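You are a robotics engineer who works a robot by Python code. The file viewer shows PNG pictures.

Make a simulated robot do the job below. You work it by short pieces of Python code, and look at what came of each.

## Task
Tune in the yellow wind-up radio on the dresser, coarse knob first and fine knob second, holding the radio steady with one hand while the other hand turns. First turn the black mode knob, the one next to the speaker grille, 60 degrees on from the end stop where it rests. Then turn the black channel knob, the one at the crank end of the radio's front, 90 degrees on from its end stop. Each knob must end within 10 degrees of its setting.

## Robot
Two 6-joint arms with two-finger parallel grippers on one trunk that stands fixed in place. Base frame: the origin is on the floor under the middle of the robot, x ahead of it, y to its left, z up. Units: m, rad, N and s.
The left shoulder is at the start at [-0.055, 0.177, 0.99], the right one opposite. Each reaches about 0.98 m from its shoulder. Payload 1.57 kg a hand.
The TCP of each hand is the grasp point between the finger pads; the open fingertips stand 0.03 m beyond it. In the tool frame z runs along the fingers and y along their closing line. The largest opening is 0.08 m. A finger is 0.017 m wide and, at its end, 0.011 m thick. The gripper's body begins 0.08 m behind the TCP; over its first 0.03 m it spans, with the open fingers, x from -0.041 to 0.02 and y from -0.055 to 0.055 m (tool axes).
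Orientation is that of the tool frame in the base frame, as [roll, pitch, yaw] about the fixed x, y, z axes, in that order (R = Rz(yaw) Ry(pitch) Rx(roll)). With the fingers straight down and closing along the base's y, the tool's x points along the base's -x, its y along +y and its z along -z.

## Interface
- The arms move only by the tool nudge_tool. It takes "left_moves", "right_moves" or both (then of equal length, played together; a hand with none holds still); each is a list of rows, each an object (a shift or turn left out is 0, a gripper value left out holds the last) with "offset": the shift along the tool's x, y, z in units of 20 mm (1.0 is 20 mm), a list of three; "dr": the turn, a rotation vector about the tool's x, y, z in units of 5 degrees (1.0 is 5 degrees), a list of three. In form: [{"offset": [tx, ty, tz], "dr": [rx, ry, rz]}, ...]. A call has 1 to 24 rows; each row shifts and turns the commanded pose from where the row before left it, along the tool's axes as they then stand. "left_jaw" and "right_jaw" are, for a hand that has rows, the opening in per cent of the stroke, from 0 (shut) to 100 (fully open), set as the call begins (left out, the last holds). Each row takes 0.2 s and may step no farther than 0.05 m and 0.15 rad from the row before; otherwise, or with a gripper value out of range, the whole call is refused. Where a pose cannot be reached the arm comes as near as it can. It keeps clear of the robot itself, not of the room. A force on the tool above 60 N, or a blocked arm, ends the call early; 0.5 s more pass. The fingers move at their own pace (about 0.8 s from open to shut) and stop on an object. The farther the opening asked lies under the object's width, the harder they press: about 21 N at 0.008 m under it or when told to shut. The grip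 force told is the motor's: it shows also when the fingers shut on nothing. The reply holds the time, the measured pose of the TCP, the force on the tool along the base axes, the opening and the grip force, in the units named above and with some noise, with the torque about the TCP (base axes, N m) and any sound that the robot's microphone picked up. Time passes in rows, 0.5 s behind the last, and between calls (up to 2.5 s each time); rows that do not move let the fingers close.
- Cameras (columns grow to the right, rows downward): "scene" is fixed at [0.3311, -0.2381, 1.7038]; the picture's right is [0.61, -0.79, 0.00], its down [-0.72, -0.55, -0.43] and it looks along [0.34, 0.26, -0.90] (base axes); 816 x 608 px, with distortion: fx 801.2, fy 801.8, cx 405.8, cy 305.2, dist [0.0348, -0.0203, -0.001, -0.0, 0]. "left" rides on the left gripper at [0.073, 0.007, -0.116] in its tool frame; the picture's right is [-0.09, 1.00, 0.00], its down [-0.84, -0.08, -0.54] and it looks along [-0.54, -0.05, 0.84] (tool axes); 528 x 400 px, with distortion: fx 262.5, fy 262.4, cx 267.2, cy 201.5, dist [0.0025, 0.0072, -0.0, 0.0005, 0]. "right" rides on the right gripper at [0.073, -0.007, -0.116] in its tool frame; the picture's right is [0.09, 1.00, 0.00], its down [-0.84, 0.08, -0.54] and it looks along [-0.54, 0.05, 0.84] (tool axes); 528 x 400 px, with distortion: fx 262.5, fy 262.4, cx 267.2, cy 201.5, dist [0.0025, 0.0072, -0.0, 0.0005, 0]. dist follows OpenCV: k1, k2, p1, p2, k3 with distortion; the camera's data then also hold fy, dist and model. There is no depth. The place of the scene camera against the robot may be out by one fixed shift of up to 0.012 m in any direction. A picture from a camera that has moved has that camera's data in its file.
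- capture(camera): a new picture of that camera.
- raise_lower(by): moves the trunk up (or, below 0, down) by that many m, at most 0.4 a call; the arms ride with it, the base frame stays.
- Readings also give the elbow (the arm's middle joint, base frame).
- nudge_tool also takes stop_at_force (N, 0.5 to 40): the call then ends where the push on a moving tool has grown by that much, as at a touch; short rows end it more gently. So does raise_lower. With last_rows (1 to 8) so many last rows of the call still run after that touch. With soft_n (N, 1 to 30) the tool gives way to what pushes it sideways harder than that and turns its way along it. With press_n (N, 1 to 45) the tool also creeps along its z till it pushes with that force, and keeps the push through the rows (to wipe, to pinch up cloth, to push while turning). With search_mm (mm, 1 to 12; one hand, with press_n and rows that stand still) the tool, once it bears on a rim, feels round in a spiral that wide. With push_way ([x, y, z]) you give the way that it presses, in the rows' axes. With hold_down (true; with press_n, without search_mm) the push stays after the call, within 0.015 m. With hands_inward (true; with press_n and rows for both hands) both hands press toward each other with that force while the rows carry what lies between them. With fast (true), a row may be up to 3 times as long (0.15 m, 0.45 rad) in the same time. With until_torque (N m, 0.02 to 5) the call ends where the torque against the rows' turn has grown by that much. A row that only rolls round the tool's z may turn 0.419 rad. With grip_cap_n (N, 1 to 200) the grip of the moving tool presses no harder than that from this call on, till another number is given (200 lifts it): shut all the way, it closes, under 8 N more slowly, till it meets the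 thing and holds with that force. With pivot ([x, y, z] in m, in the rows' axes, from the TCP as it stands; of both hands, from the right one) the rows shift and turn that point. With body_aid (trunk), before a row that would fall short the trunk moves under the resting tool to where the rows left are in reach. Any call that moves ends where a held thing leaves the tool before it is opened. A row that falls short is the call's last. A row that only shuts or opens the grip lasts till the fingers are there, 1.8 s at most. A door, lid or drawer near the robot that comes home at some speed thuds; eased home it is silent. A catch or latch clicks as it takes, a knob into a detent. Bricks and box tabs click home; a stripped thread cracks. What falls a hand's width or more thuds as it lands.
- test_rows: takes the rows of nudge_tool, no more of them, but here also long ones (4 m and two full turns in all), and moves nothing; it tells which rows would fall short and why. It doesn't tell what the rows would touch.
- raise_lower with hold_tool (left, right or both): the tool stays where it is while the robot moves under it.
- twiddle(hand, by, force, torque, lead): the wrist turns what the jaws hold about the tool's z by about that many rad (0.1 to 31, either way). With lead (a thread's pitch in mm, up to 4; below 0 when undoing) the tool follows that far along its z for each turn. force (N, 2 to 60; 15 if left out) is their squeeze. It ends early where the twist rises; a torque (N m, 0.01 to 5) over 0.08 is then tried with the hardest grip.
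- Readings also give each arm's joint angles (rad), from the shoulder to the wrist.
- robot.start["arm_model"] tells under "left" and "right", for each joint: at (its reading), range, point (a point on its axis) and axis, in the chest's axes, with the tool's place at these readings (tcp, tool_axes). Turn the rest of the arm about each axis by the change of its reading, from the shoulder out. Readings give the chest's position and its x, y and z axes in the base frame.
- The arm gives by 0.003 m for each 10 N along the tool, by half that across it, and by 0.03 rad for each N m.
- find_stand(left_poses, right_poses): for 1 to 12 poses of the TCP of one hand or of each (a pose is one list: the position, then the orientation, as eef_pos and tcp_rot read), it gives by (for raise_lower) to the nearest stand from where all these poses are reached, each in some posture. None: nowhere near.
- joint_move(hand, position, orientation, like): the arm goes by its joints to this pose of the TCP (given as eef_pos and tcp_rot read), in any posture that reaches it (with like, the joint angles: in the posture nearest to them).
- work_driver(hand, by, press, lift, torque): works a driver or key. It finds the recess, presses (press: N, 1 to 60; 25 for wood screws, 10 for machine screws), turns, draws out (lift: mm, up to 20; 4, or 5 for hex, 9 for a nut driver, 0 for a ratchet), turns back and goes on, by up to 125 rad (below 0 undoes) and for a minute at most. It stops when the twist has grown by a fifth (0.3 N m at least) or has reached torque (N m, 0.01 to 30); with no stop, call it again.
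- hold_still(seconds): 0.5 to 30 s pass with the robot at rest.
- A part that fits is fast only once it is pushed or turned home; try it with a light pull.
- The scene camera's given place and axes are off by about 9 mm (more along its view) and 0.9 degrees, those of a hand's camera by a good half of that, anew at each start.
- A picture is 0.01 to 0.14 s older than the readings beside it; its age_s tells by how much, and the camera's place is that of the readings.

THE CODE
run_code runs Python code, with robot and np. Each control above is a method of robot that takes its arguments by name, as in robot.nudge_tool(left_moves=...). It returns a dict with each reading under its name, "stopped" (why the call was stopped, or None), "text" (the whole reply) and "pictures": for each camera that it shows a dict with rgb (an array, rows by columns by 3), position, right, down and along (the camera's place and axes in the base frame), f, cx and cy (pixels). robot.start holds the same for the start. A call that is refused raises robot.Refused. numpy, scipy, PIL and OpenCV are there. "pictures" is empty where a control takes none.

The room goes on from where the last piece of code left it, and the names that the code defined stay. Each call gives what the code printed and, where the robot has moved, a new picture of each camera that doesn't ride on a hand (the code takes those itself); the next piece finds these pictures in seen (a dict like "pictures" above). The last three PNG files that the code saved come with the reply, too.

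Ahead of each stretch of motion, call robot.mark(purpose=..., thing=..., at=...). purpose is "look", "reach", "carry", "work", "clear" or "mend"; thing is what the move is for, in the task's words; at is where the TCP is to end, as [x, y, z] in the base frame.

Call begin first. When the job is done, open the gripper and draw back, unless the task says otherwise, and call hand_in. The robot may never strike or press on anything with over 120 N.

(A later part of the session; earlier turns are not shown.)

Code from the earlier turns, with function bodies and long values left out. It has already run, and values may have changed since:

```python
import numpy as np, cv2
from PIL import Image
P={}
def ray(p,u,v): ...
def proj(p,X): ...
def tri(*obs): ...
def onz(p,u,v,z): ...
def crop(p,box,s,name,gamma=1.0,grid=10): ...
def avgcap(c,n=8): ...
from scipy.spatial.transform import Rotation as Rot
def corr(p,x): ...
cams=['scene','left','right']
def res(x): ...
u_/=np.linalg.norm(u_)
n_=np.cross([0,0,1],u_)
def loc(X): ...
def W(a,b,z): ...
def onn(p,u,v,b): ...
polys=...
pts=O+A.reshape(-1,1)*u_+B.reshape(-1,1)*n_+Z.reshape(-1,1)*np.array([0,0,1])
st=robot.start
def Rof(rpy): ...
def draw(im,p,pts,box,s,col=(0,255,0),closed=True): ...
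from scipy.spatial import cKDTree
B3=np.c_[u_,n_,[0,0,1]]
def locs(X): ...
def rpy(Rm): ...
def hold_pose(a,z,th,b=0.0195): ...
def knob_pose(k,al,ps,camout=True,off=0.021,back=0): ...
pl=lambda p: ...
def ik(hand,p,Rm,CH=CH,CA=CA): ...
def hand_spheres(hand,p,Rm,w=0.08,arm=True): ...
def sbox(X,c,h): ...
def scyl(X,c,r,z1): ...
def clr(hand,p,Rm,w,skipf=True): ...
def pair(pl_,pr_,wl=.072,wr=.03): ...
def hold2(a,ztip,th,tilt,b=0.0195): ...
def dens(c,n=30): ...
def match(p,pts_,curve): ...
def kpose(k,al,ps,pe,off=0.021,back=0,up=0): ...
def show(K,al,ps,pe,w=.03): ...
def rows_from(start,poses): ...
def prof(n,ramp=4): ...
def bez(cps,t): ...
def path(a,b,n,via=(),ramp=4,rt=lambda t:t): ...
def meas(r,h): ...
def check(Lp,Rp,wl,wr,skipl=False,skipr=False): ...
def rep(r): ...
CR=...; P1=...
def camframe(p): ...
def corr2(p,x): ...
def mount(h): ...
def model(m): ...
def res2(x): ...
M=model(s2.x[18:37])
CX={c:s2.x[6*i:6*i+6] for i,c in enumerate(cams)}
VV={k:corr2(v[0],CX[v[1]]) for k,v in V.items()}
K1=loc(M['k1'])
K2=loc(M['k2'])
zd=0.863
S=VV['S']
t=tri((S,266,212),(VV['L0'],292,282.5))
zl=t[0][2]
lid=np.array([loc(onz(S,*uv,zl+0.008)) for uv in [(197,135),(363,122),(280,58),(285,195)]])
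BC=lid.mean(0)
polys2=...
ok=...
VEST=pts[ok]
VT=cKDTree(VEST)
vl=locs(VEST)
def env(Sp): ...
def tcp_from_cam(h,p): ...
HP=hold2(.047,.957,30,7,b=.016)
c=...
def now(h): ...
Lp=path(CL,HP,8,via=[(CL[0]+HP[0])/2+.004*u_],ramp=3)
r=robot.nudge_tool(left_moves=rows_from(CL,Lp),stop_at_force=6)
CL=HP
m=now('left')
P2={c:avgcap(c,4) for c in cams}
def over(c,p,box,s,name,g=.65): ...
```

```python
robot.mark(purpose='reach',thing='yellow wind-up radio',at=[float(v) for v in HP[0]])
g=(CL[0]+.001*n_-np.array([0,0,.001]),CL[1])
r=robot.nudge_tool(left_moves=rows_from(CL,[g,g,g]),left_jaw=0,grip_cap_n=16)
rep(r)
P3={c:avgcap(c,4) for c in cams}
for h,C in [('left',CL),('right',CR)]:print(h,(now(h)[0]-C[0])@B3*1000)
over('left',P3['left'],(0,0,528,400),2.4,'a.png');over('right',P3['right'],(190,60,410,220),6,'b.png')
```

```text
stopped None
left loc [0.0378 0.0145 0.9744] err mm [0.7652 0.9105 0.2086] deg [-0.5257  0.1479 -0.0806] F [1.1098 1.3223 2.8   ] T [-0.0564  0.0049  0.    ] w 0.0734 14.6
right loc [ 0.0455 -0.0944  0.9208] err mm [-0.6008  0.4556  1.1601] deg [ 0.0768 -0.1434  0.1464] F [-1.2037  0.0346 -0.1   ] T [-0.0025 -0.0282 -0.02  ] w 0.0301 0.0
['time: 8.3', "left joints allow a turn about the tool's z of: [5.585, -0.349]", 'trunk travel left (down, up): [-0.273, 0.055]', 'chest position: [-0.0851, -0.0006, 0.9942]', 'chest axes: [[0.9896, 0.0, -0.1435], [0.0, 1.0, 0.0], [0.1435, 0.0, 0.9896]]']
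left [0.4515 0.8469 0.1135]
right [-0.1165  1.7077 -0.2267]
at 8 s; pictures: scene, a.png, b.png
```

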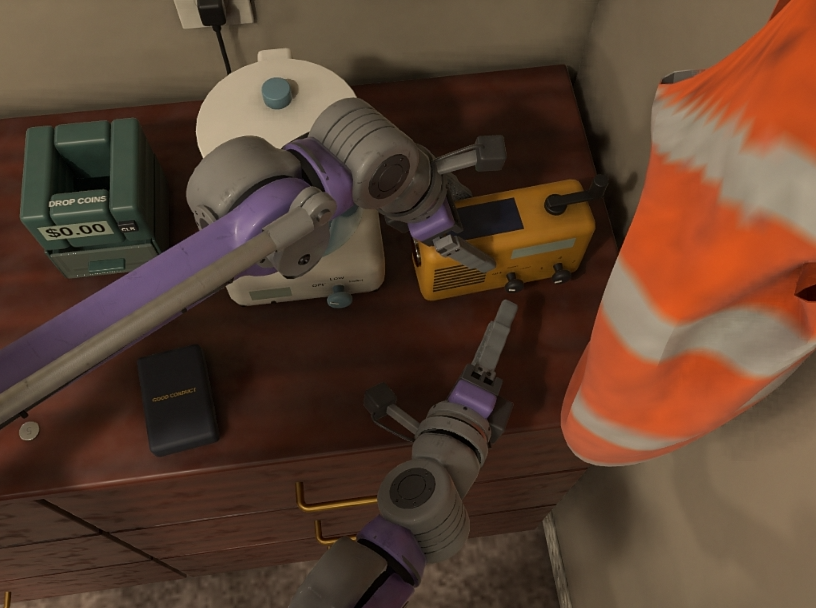

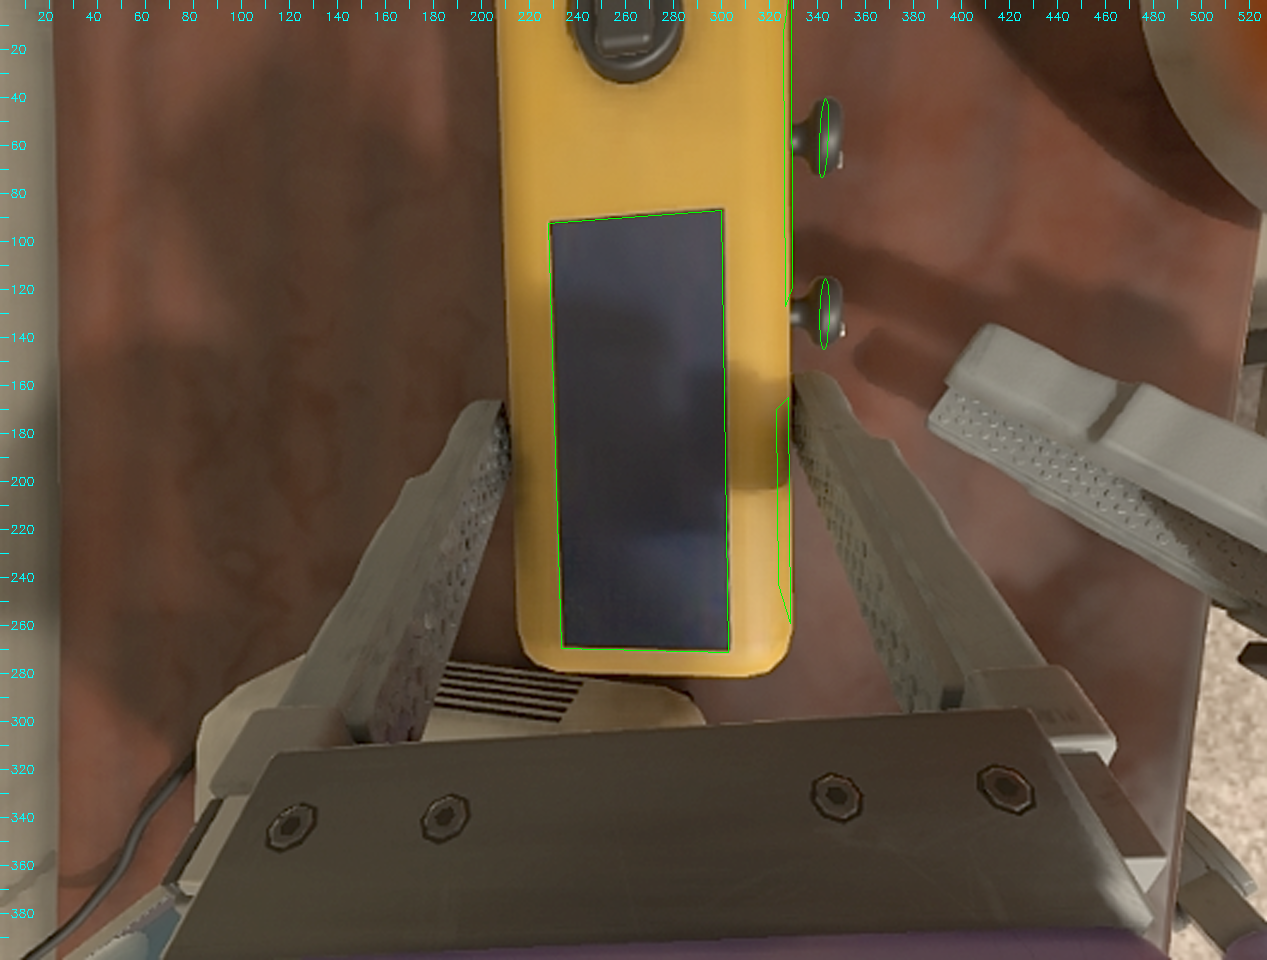

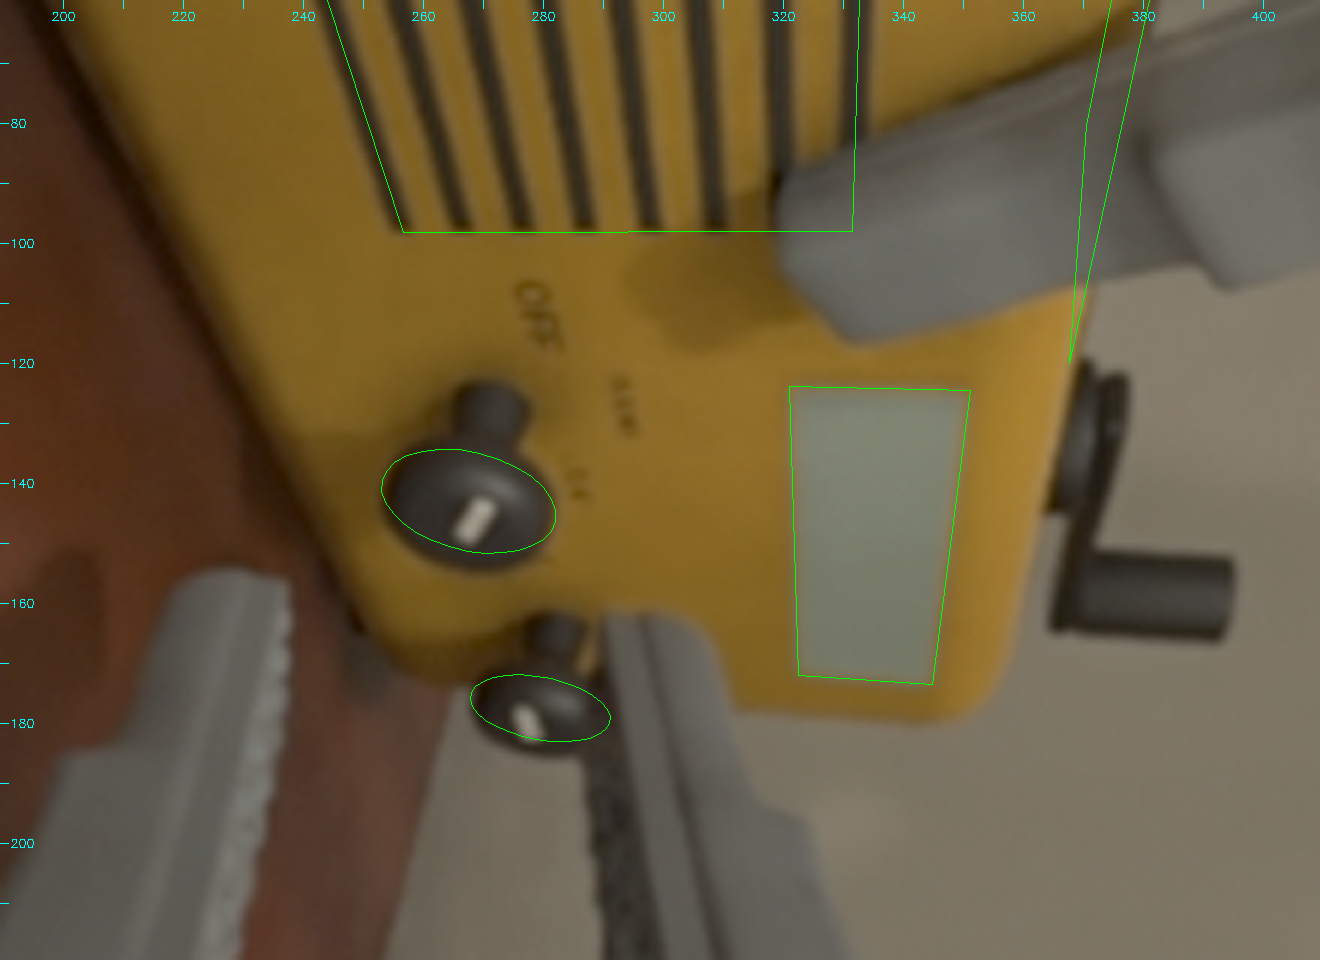

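```python
CL=now('left');HP=CL
def kp2(K,al,ps,pe,back=0,up=0,off=.023,dx=-.001):
    p,Rm=kpose(K,al,ps,pe,off=off,back=back,up=up);return p+dx*Rm[:,0],Rm
def tipgap(kp,w):
    c=np.array([kp[0]+kp[1]@[x,s*(w/2+t),.03] for x in [-.0085,.0085] for s in [-1,1] for t in [0,.011]]);return round(float(-.0191-locs(c)[:,1].max()),4)
def show(K,al,ps,pe,w=.029):
    kp=kp2(K,al,ps,pe);c,k=clr('right',*kp,w);c['left']=pair(HP,kp)
    print(round(K[0],3),al,ps,pe,'lat',round(np.degrees(np.arcsin(kp[1][:,1]@n_))),'tip',tipgap(kp,w),{n:c[n] for n in ['dresser','vest','left']},np.degrees(k['q'][3:]).round())
for a in [(34,8,2),(34,12,5),(35,25,22),(37,40,43),(39,55,62),(40,57,65)]:show(K1,*a)
for a in [(38,8,2),(40,8,2),(42,8,2),(40,12,3),(42,12,3),(42,16,8),(44,22,20),(45,30,33),(46,36,45),(46,38,48),(48,40,50),(50,44,55),(52,46,58),(50,44,62)]:show(K2,*a)
```

```text
0.085 34 8 2 lat 4 tip 0.0033 {'dresser': (0.001, 'body'), 'vest': (0.05, 'body'), 'left': (0.027, 'finger', 'finger')} [138. 103.  15. -16.]
0.085 34 12 5 lat 5 tip 0.0031 {'dresser': (0.006, 'body'), 'vest': (0.048, 'body'), 'left': (0.028, 'finger', 'finger')} [137.  95.  15.  -5.]
0.085 35 25 22 lat 2 tip 0.0041 {'dresser': (0.013, 'finger'), 'vest': (0.042, 'body'), 'left': (0.031, 'finger', 'finger')} [132.  69.  17.  35.]
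0.085 37 40 43 lat -2 tip 0.004 {'dresser': (0.016, 'finger'), 'vest': (0.035, 'body'), 'left': (0.036, 'finger', 'finger')} [126.  50.  24.  72.]
0.085 39 55 62 lat -6 tip 0.0025 {'dresser': (0.02, 'finger'), 'vest': (0.021, 'wrist'), 'left': (0.031, 'body', 'cam')} [119.  43.  33.  95.]
0.085 40 57 65 lat -7 tip 0.002 {'dresser': (0.021, 'finger'), 'vest': (0.018, 'wrist'), 'left': (0.028, 'body', 'cam')} [118.  41.  34.  99.]
0.14 38 8 2 lat 5 tip 0.0029 {'dresser': (0.002, 'body'), 'vest': (0.014, 'body'), 'left': (0.06, 'finger', 'finger')} [132. 104.  13. -17.]
0.14 40 8 2 lat 5 tip 0.0027 {'dresser': (0.002, 'body'), 'vest': (0.018, 'body'), 'left': (0.058, 'finger', 'finger')} [132. 107.  10. -20.]
0.14 42 8 2 lat 5 tip 0.0025 {'dresser': (0.003, 'body'), 'vest': (0.022, 'body'), 'left': (0.056, 'finger', 'finger')} [132. 111.   8. -24.]
0.14 40 12 3 lat 7 tip 0.0017 {'dresser': (0.008, 'body'), 'vest': (0.017, 'body'), 'left': (0.057, 'finger', 'finger')} [131.  92.  10.  -6.]
0.14 42 12 3 lat 8 tip 0.0014 {'dresser': (0.008, 'body'), 'vest': (0.021, 'body'), 'left': (0.055, 'finger', 'finger')} [131.  91.   8.  -6.]
0.14 42 16 8 lat 7 tip 0.0018 {'dresser': (0.013, 'finger'), 'vest': (0.018, 'body'), 'left': (0.057, 'finger', 'finger')} [130.  73.   9.  17.]
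0.14 44 22 20 lat 2 tip 0.004 {'dresser': (0.013, 'finger'), 'vest': (0.016, 'body'), 'left': (0.044, 'finger', 'cam')} [127.  44.  10.  58.]
0.14 45 30 33 lat -3 tip 0.0035 {'dresser': (0.014, 'finger'), 'vest': (0.013, 'body'), 'left': (0.026, 'finger', 'cam')} [123.  31.  15.  83.]
0.14 46 36 45 lat -9 tip 0.0009 {'dresser': (0.016, 'finger'), 'vest': (0.011, 'body'), 'left': (0.016, 'finger', 'cam')} [120.  27.  19. 100.]
0.14 46 38 48 lat -10 tip 0.0005 {'dresser': (0.017, 'finger'), 'vest': (0.01, 'body'), 'left': (0.016, 'finger', 'cam')} [119.  27.  21. 102.]
0.14 48 40 50 lat -11 tip 0.0002 {'dresser': (0.017, 'finger'), 'vest': (0.012, 'body'), 'left': (0.01, 'finger', 'cam')} [118.  21.  22. 110.]
0.14 50 44 55 lat -13 tip -0.0006 {'dresser': (0.019, 'finger'), 'vest': (0.013, 'body'), 'left': (0.008, 'body', 'cam')} [115.  17.  25. 119.]
0.14 52 46 58 lat -15 tip -0.0014 {'dresser': (0.019, 'finger'), 'vest': (0.014, 'body'), 'left': (0.008, 'body', 'cam')} [113.  12.  27. 127.]
0.14 50 44 62 lat -20 tip -0.0034 {'dresser': (0.021, 'finger'), 'vest': (0.012, 'body'), 'left': (0.017, 'body', 'cam')} [115.  16.  25. 129.]
at 8 s; pictures: none, as the robot has not moved
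```

```python
CR=now('right')
G1=kp2(K1,35,13,5)
Rp=path(CR,G1,9,via=[G1[0]-.03*G1[1][:,2]+[0,0,.002]],ramp=3)
check([HP],Rp,.073,.03,True,False)
t=robot.test_rows(right_moves=rows_from(CR,Rp));print(t['text'])
if t['text'].startswith('every'):
    robot.mark(purpose='reach',thing='black mode knob',at=[float(v) for v in G1[0]])
    r=robot.nudge_tool(right_moves=rows_from(CR,Rp),stop_at_force=5)
    CR=G1;rep(r)
    P4={c:avgcap(c,4) for c in cams}
    for h,C in [('left',CL),('right',CR)]:print(h,(now(h)[0]-C[0])@B3*1000)
    over('left',P4['left'],(280,20,460,220),5,'a.png');over('right',P4['right'],(160,60,400,260),5,'b.png')
```

```text
0 L blender (0.021, 'body') 0.621 | R dresser (0.023, 'finger') vest 0.048 [ 33. 136.  61.  16.  35.] | (0.036, 'finger', 'finger')
1 L blender (0.021, 'body') 0.621 | R dresser (0.022, 'finger') vest 0.048 [ 34. 136.  64.  16.  31.] | (0.034, 'finger', 'finger')
2 L blender (0.021, 'body') 0.621 | R dresser (0.02, 'finger') vest 0.047 [ 35. 137.  68.  15.  26.] | (0.031, 'finger', 'finger')
3 L blender (0.021, 'body') 0.621 | R dresser (0.018, 'finger') vest 0.048 [ 36. 137.  72.  15.  21.] | (0.029, 'finger', 'finger')
4 L blender (0.021, 'body') 0.621 | R dresser (0.017, 'finger') vest 0.048 [ 38. 137.  77.  14.  15.] | (0.027, 'finger', 'finger')
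5 L blender (0.021, 'body') 0.621 | R dresser (0.014, 'body') vest 0.048 [ 39. 137.  82.  14.   9.] | (0.027, 'finger', 'finger')
6 L blender (0.021, 'body') 0.621 | R dresser (0.011, 'body') vest 0.049 [ 41. 137.  87.  14.   3.] | (0.027, 'finger', 'finger')
7 L blender (0.021, 'body') 0.621 | R radio (0.007, 'finger') vest 0.05 [ 42. 137.  91.  14.  -1.] | (0.027, 'finger', 'finger')
8 L blender (0.021, 'body') 0.621 | R radio (0.005, 'finger') vest 0.05 [ 43. 136.  92.  14.  -3.] | (0.027, 'finger', 'finger')
every row is in reach
stopped None
left loc [0.0378 0.0145 0.9744] err mm [0.2493 0.1403 0.0951] deg [0.0827 0.1406 0.0064] F [0.482  1.4483 2.    ] T [-0.0717 -0.0079 -0.06  ] w 0.0733 14.8
right loc [ 0.0743 -0.055   0.9058] err mm [ 1.1325 -1.4265  0.404 ] deg [-0.0915  0.3516 -0.2702] F [-0.2051  0.089  -0.4   ] T [-0.0129  0.0153 -0.01  ] w 0.0301 0.0
['time: 10.9', "right joints allow a turn about the tool's z of: [2.967, -2.967]", 'trunk travel left (down, up): [-0.273, 0.055]', 'chest position: [-0.0851, -0.0005, 0.9942]', 'chest axes: [[0.9896, 0.0, -0.1436], [0.0, 1.0, -0.0001], [0.1436, 0.0001, 0.9896]]']
left [-0.0302 -0.0061 -0.0076]
right [ 0.9688 -1.1947  0.1952]
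at 11 s; pictures: scene, a.png, b.png
```

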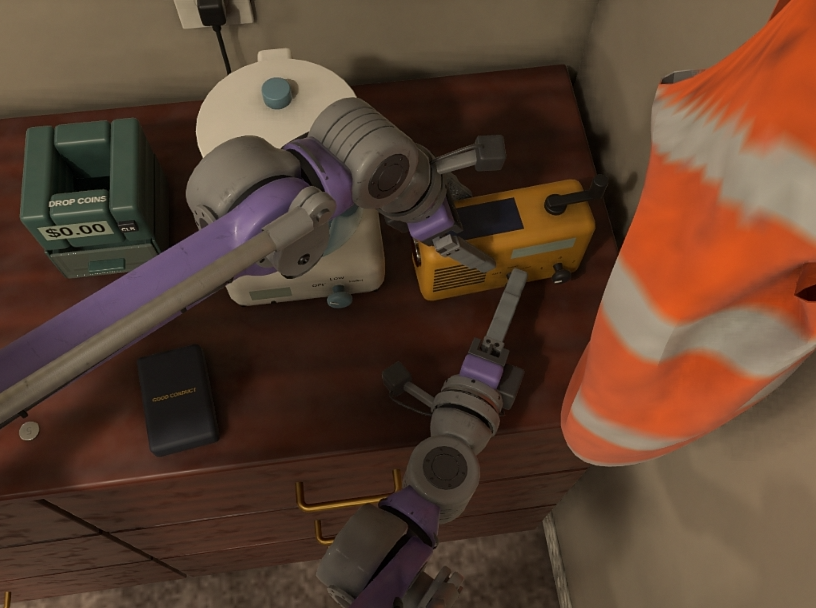

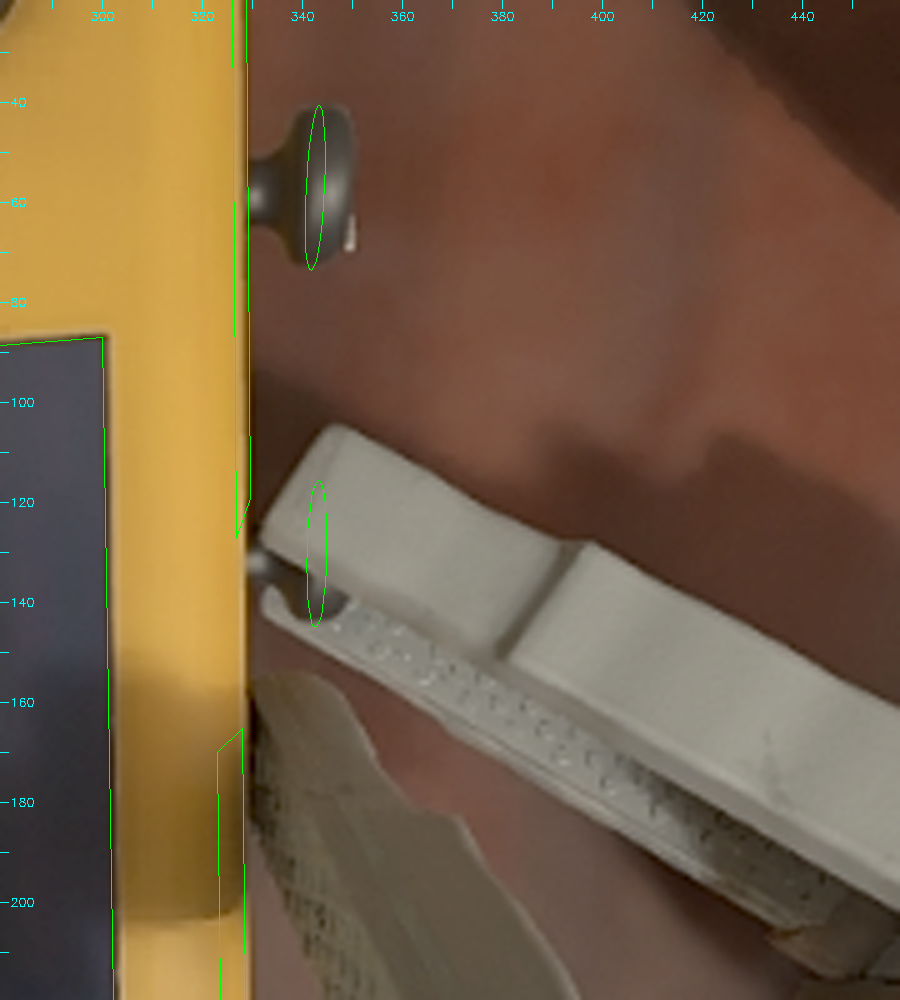

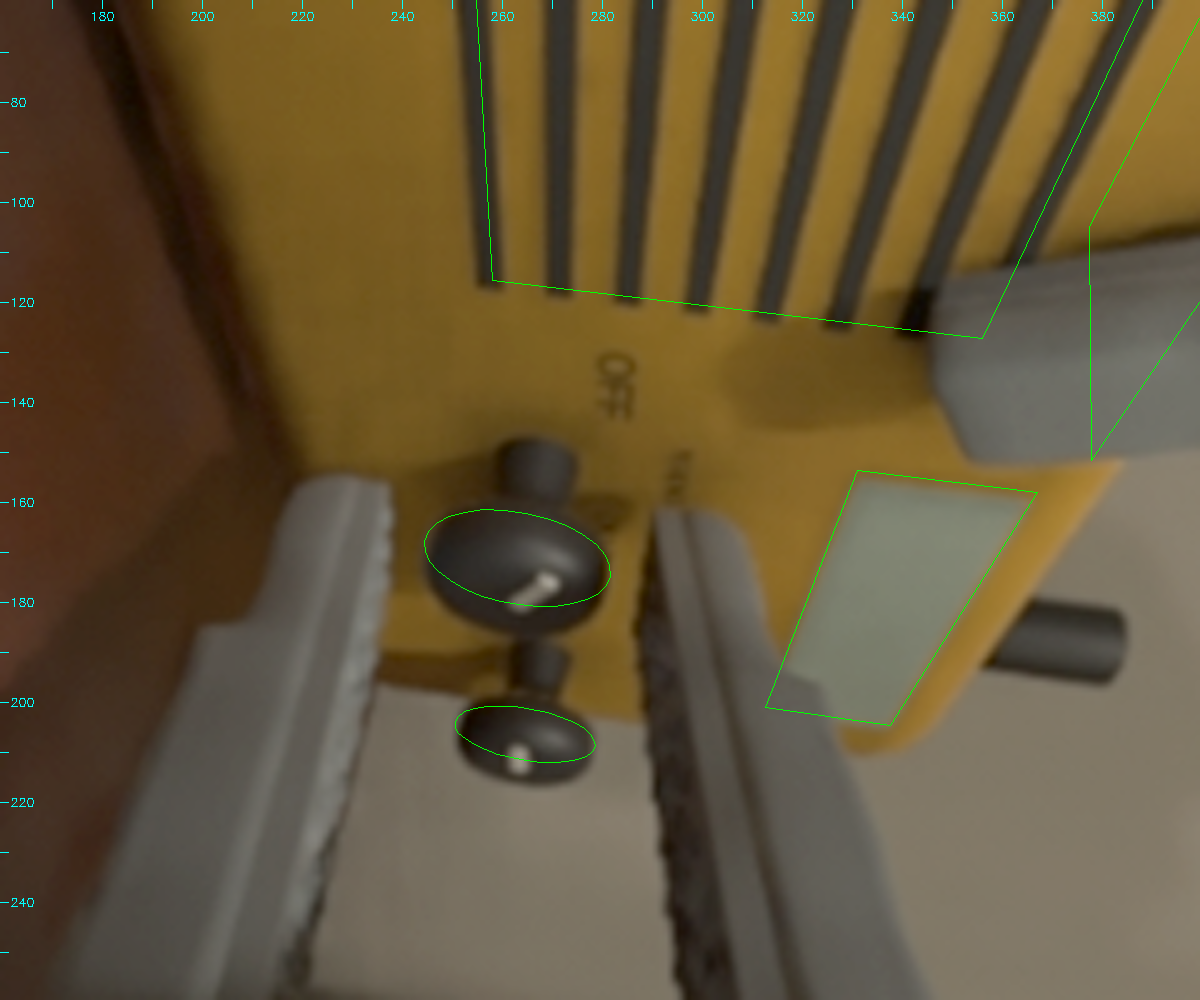

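```python
def fingers(im,q,pose,w,box,s):
    for sy in [-1,1]:
        for t,col in [(0,(255,255,0)),(.010,(255,0,0))]:
            draw(im,q,pose[0]+np.array([[-.008,sy*(w/2+t),-.0],[-.008,sy*(w/2+t),.0295],[.008,sy*(w/2+t),.0295],[.008,sy*(w/2+t),0]])@pose[1].T,box,s,col,False)
box=(310,85,410,185);im=crop(P4['left'],box,9,'a.png',.65,5);q=corr2(P4['left'],CX['left']);fingers(im,q,G1,.03,box,9)
draw(im,q,np.array([M['k1']+[0,0,.0105],M['k1']-[0,0,.0105]]),box,9);Image.fromarray(im).save('a.png')
box=(215,130,315,220);im=crop(P4['right'],box,10,'b.png',.65,5)
q=corr2(mount('right'),CX['right']);fingers(im,q,(np.zeros(3),np.eye(3)),.03,box,10)
draw(im,q,np.array([[.001,-.015,.023],[.001,.015,.023]]),box,10);Image.fromarray(im).save('b.png')
```

```text
at 11 s; pictures: a.png, b.png
```

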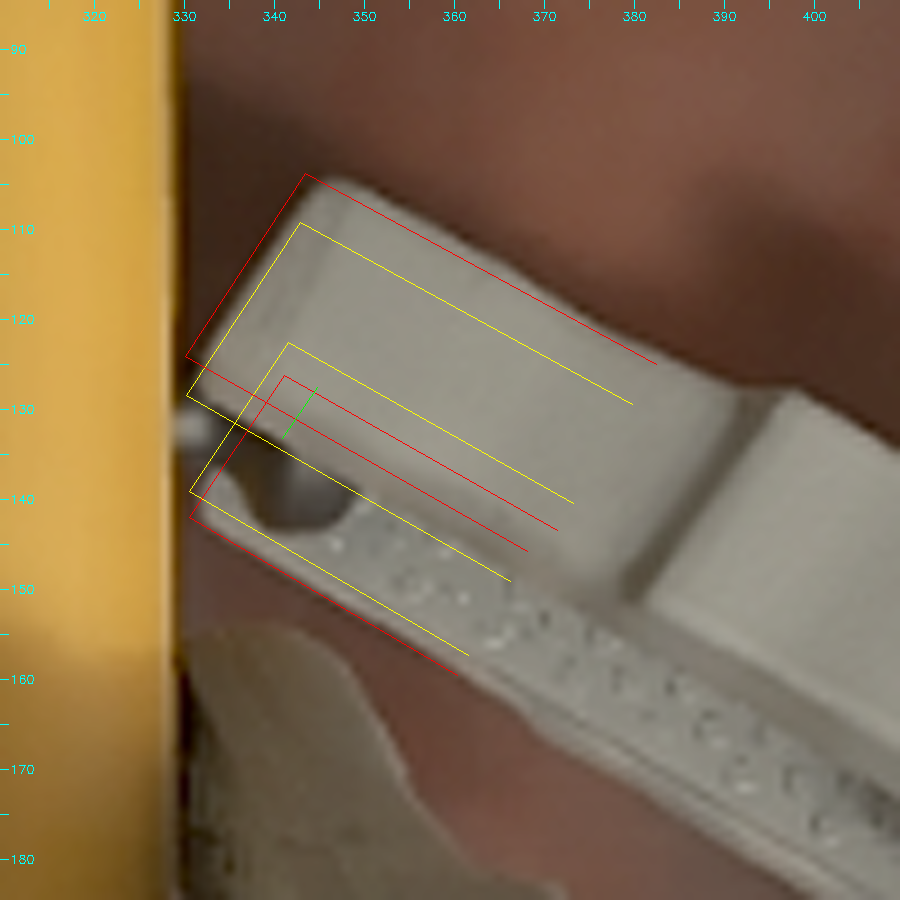

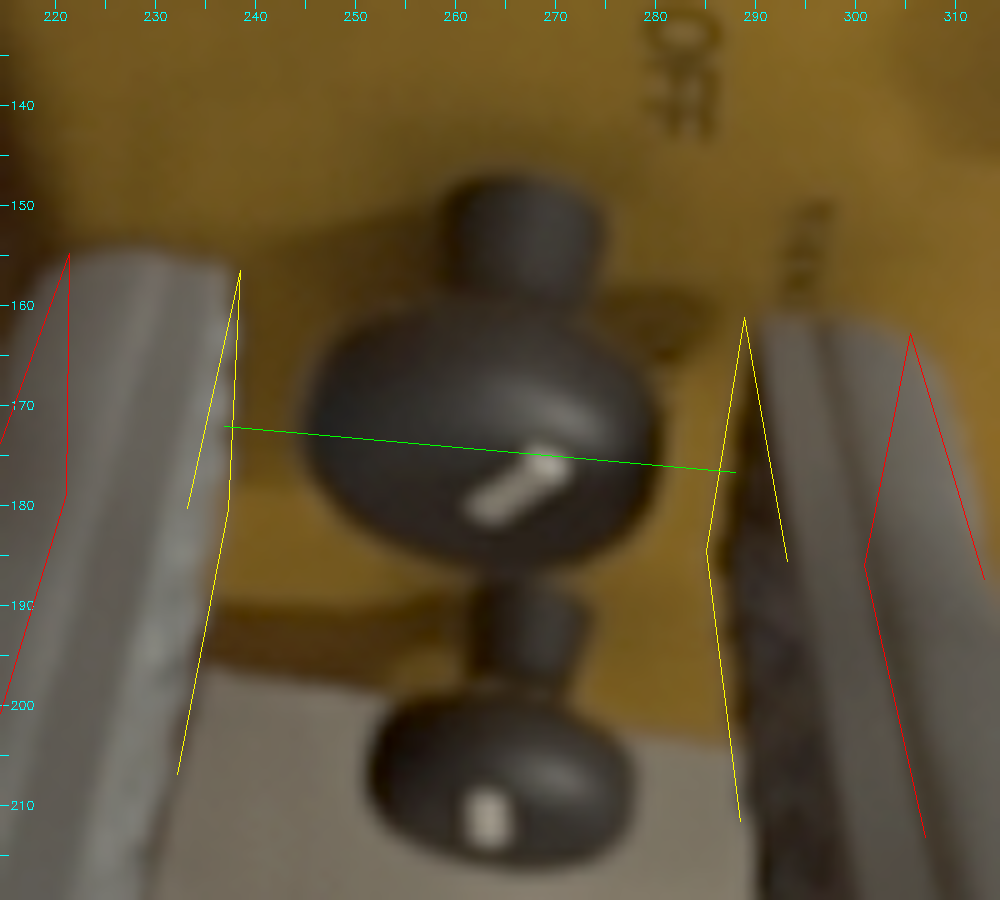

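```python
CR=(G1[0]-.0008*n_,G1[1])
r=robot.nudge_tool(right_moves=rows_from(CR,[G1,G1]),right_jaw=0,grip_cap_n=14);CR=G1;rep(r)
rg=r
Pg=avgcap('right',4)
def stroke(K,a,b,n):
    a,b=np.array(a,float),np.array(b,float);return [kp2(K,*(a+(b-a)*t)) for t in prof(n,3)]
Rp=stroke(K1,(35,13,5),(39,57,65),13)
check([HP],Rp,.073,.021,True,True)
t=robot.test_rows(right_moves=rows_from(CR,Rp));print(t['text'])
if t['text'].startswith('every') and .016<r['right_grip_width']<.024 and r['right_gripper_force']>8:
    robot.mark(purpose='work',thing='black mode knob',at=[float(v) for v in Rp[-1][0]])
    r=robot.nudge_tool(right_moves=rows_from(CR,Rp),stop_at_force=14)
    CR=Rp[-1];rep(r)
    print('turned',np.degrees(Rot.from_matrix(meas(r,'right')[1]@meas(rg,'right')[1].T).as_rotvec())@B3)
P5={c:avgcap(c,6) for c in cams}
over('left',P5['left'],(200,20,460,290),4,'a.png');over('right',P5['right'],(160,60,400,260),5,'b.png')
```

```text
stopped None
left loc [0.0378 0.0145 0.9744] err mm [0.2493 0.1403 0.0951] deg [-0.0156 -0.089  -0.0508] F [1.0851 1.0405 2.8   ] T [-0.1804 -0.0339 -0.2   ] w 0.0733 14.6
right loc [ 0.0745 -0.0538  0.907 ] err mm [ 1.308  -0.2352  1.604 ] deg [-0.2572 -0.0908 -0.2731] F [ 0.0124  0.1409 -0.1   ] T [ 0.0845 -0.0074  0.    ] w 0.0213 12.2
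['time: 12.1', "right joints allow a turn about the tool's z of: [2.967, -2.967]", 'trunk travel left (down, up): [-0.273, 0.055]', 'chest position: [-0.0851, -0.0005, 0.9942]', 'chest axes: [[0.9896, 0.0, -0.1435], [0.0, 1.0, -0.0001], [0.1435, 0.0001, 0.9896]]']
0 L blender (0.021, 'body') 0.621 | R dresser (0.008, 'body') vest 0.05 [ 42. 136.  89.  14.   1.] | (0.03, 'finger', 'finger')
1 L blender (0.021, 'body') 0.621 | R dresser (0.011, 'body') vest 0.048 [ 41. 135.  83.  14.  11.] | (0.03, 'finger', 'finger')
2 L blender (0.021, 'body') 0.621 | R dresser (0.015, 'body') vest 0.046 [ 40. 134.  74.  15.  25.] | (0.031, 'finger', 'finger')
3 L blender (0.021, 'body') 0.621 | R dresser (0.017, 'finger') vest 0.044 [ 39. 132.  66.  16.  37.] | (0.031, 'finger', 'finger')
4 L blender (0.021, 'body') 0.621 | R dresser (0.017, 'finger') vest 0.042 [ 38. 131.  60.  18.  48.] | (0.032, 'finger', 'finger')
5 L blender (0.021, 'body') 0.621 | R dresser (0.018, 'finger') vest 0.04 [ 38. 129.  55.  20.  58.] | (0.033, 'finger', 'finger')
6 L blender (0.021, 'body') 0.621 | R dresser (0.018, 'finger') vest 0.037 [ 37. 127.  51.  22.  66.] | (0.034, 'finger', 'finger')
7 L blender (0.021, 'body') 0.621 | R dresser (0.019, 'finger') vest 0.035 [ 37. 126.  48.  24.  74.] | (0.035, 'finger', 'finger')
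8 L blender (0.021, 'body') 0.621 | R dresser (0.019, 'finger') vest 0.033 [ 36. 124.  46.  27.  80.] | (0.036, 'finger', 'finger')
9 L blender (0.021, 'body') 0.621 | R dresser (0.02, 'finger') vest 0.031 [ 36. 122.  45.  29.  86.] | (0.034, 'body', 'cam')
10 L blender (0.021, 'body') 0.621 | R dresser (0.021, 'finger') vest 0.025 [ 36. 120.  44.  32.  92.] | (0.031, 'body', 'cam')
11 L blender (0.021, 'body') 0.621 | R vest (0.02, 'wrist') vest 0.02 [ 36. 119.  44.  34.  96.] | (0.031, 'body', 'cam')
12 L blender (0.021, 'body') 0.621 | R vest (0.017, 'wrist') vest 0.017 [ 36. 119.  43.  35.  97.] | (0.03, 'body', 'cam')
every row is in reach
stopped None
left loc [0.0378 0.0144 0.9745] err mm [ 0.237  -0.0006  0.1951] deg [-0.0157 -0.089  -0.1653] F [0.8157 1.2061 3.3   ] T [-0.0447 -0.0245 -0.12  ] w 0.0733 14.3
right loc [ 0.0791 -0.0517  0.915 ] err mm [1.4844 1.0052 1.1538] deg [-0.1867  0.0682 -0.2726] F [1.2803 0.0296 0.    ] T [-0.0371 -0.018   0.02  ] w 0.0213 12.7
['time: 15.2', "right joints allow a turn about the tool's z of: [1.222, -4.712]", 'trunk travel left (down, up): [-0.273, 0.055]', 'chest position: [-0.0851, -0.0006, 0.9942]', 'chest axes: [[0.9896, 0.0, -0.1435], [0.0, 1.0, 0.0], [0.1435, 0.0, 0.9896]]', 'heard: click']
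turned [  8.2677  59.8568 -10.8192]
at 15 s; pictures: scene, a.png, b.png
```

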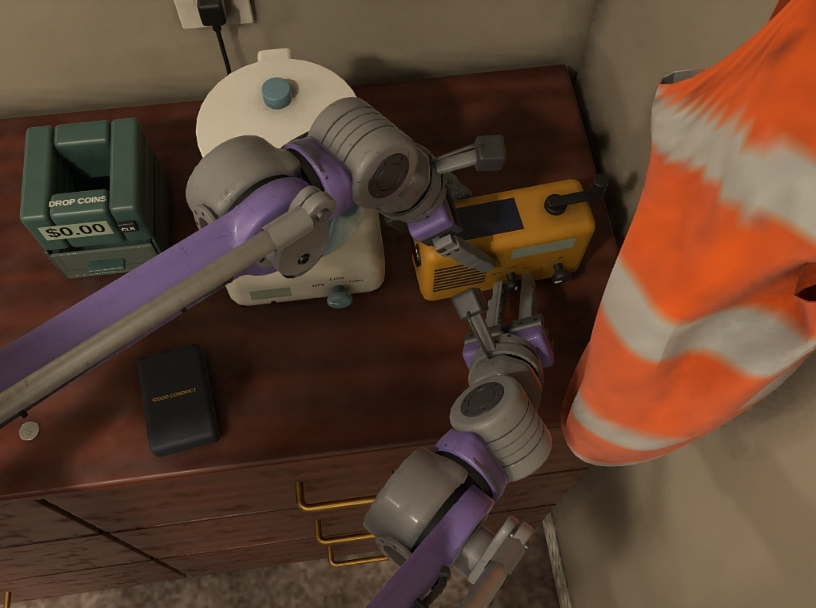

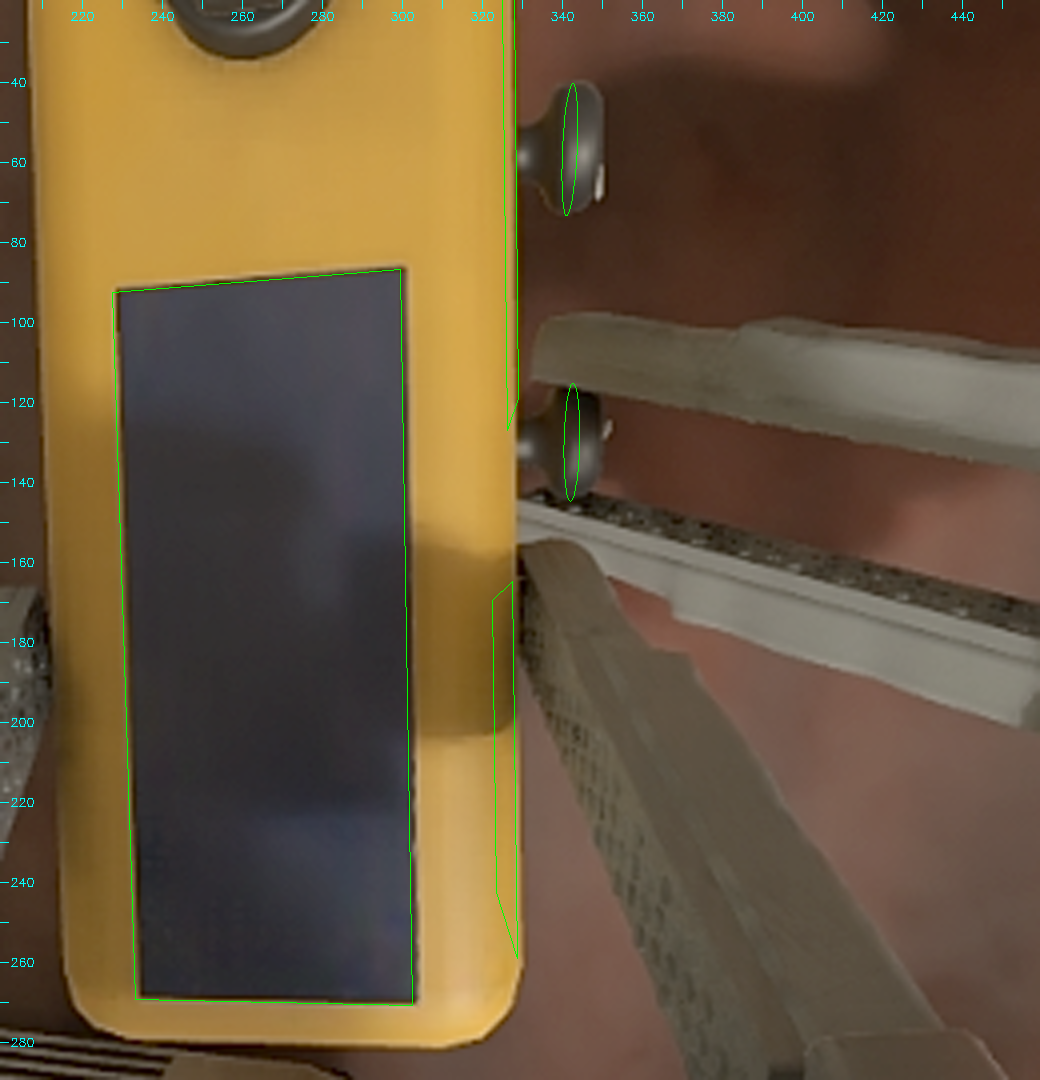

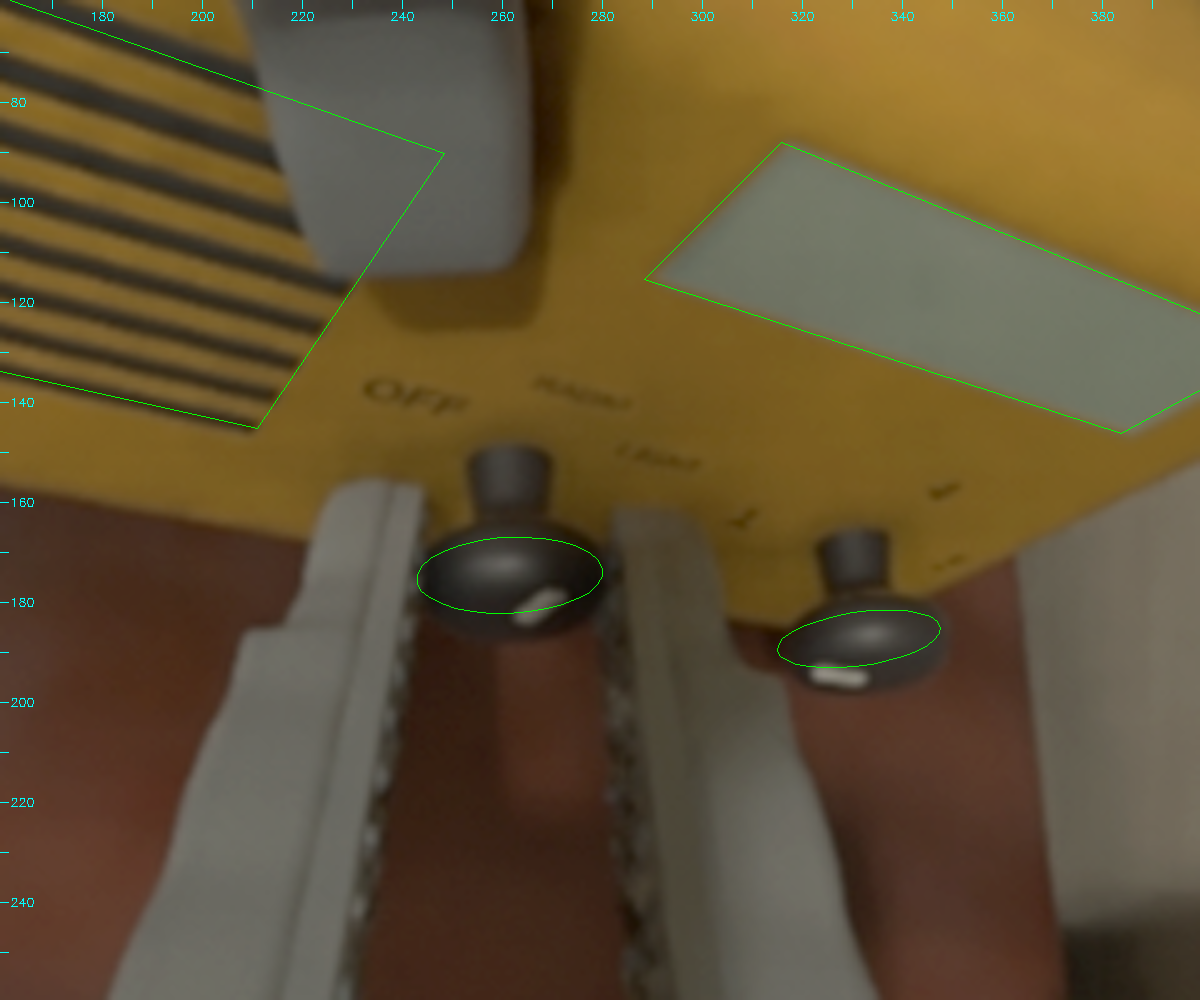

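```python
def ptr_angle(c,p,k,guess,dbg=None,r0=.0002,r1=.007,w=.002,h=.0009,b=-.0058):
    q=corr2(p,CX[c]);g=p['rgb'][:,:,2].astype(float)
    def corners(th):
        e=-np.cos(th)*u_+np.sin(th)*np.array([0,0,1.]);t=np.cross(n_,e)
        return np.array([M[k]+rr*e+s*w/2*t+(b+hh)*n_ for rr,H in [(r0,h*.6),(r1,h*1.3)] for s in [-1,1] for hh in [0,H]])
    c0=proj(q,corners(np.radians(guess))).mean(0)
    sc=np.linalg.norm(q['position']-M[k]);px=q['f']/sc
    Rr=int(.0065*px)+1;x0,y0=int(c0[0])-Rr,int(c0[1])-Rr;pat=g[y0:y0+2*Rr+1,x0:x0+2*Rr+1]
    yy,xx=np.mgrid[:pat.shape[0],:pat.shape[1]]
    def ren(th,d,blur):
        uv=proj(q,corners(th));uv=uv-uv.mean(0)+c0+d-[x0,y0]
        im=np.zeros((pat.shape[0]*8,pat.shape[1]*8),np.uint8)
        cv2.fillConvexPoly(im,cv2.convexHull((((uv+.5)*8-.5)*16).round().astype(np.int32)),255,cv2.LINE_AA,4)
        im=cv2.GaussianBlur(im.astype(np.float32)/255,(0,0),blur*8);return cv2.resize(im,pat.shape[::-1],interpolation=cv2.INTER_AREA)
    blur={'right':.9,'left':.4,'scene':.45}[c]
    T=ren(np.radians(guess),np.zeros(2),blur);best=None
    for dx in np.arange(-3,3.1,1):
        for dy in np.arange(-3,3.1,1):
            Ts=np.roll(T,(int(dy),int(dx)),(0,1));s_=((Ts-cv2.GaussianBlur(Ts,(0,0),2))*pat).sum()
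            if best is None or s_>best[0]:best=(s_,dx,dy)
    from scipy.optimize import minimize
    x=np.array([guess/10,best[1],best[2]])
    for it in range(2):
        mask=cv2.dilate((ren(np.radians(x[0]*10),x[1:],blur)>.3).astype(np.uint8),cv2.getStructuringElement(cv2.MORPH_ELLIPSE,(5,5)))>0
        def cost(x):
            T=ren(np.radians(x[0]*10),x[1:],blur)[mask];A_=np.c_[T,np.ones(len(T)),xx[mask],yy[mask]];co=np.linalg.lstsq(A_,pat[mask],rcond=None)[0];return np.mean((A_@co-pat[mask])**2)
        o=minimize(cost,x,method='Nelder-Mead',options=dict(initial_simplex=x+np.vstack([np.zeros(3),np.diag([1,.6,.6])]),xatol=.01,fatol=.01));x=o.x
    return round(x[0]*10,1),x[1:].round(1),round(o.fun**.5,1)
for nm,c,p in [('S0','scene',P['scene']),('R1','right',P1['right']),('R4','right',P4['right'])]:
    print(nm,ptr_angle(c,p,'k1',30),ptr_angle(c,p,'k2',0))
print('Rg',ptr_angle('right',Pg,'k1',30))
for c in ['right','scene']:print(c,ptr_angle(c,P5[c],'k1',85),ptr_angle(c,P5[c],'k2',0))
crop(P5['scene'],(485,240,585,320),11,'a.png',.65,5)
```

```text
S0 (np.float64(23.5), array([-1.1,  0.1]), np.float64(11.0)) (np.float64(-4.3), array([-1.6,  0.3]), np.float64(11.4))
R1 (np.float64(30.3), array([ 1.1, -0.8]), np.float64(7.8)) (np.float64(-1.9), array([-0.2, -0.8]), np.float64(3.4))
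R4 (np.float64(31.3), array([2.3, 0.5]), np.float64(11.4)) (np.float64(-0.2), array([0.2, 0.3]), np.float64(3.8))
Rg (np.float64(32.0), array([2.2, 2.1]), np.float64(6.9))
right (np.float64(92.4), array([ 2.5, -0.1]), np.float64(3.2)) (np.float64(-9.3), array([-0.6,  0.5]), np.float64(4.4))
scene (np.float64(88.5), array([ 0.4, -0.4]), np.float64(7.2)) (np.float64(-5.6), array([-1.7,  0.4]), np.float64(9.7))
at 15 s; pictures: a.png
```

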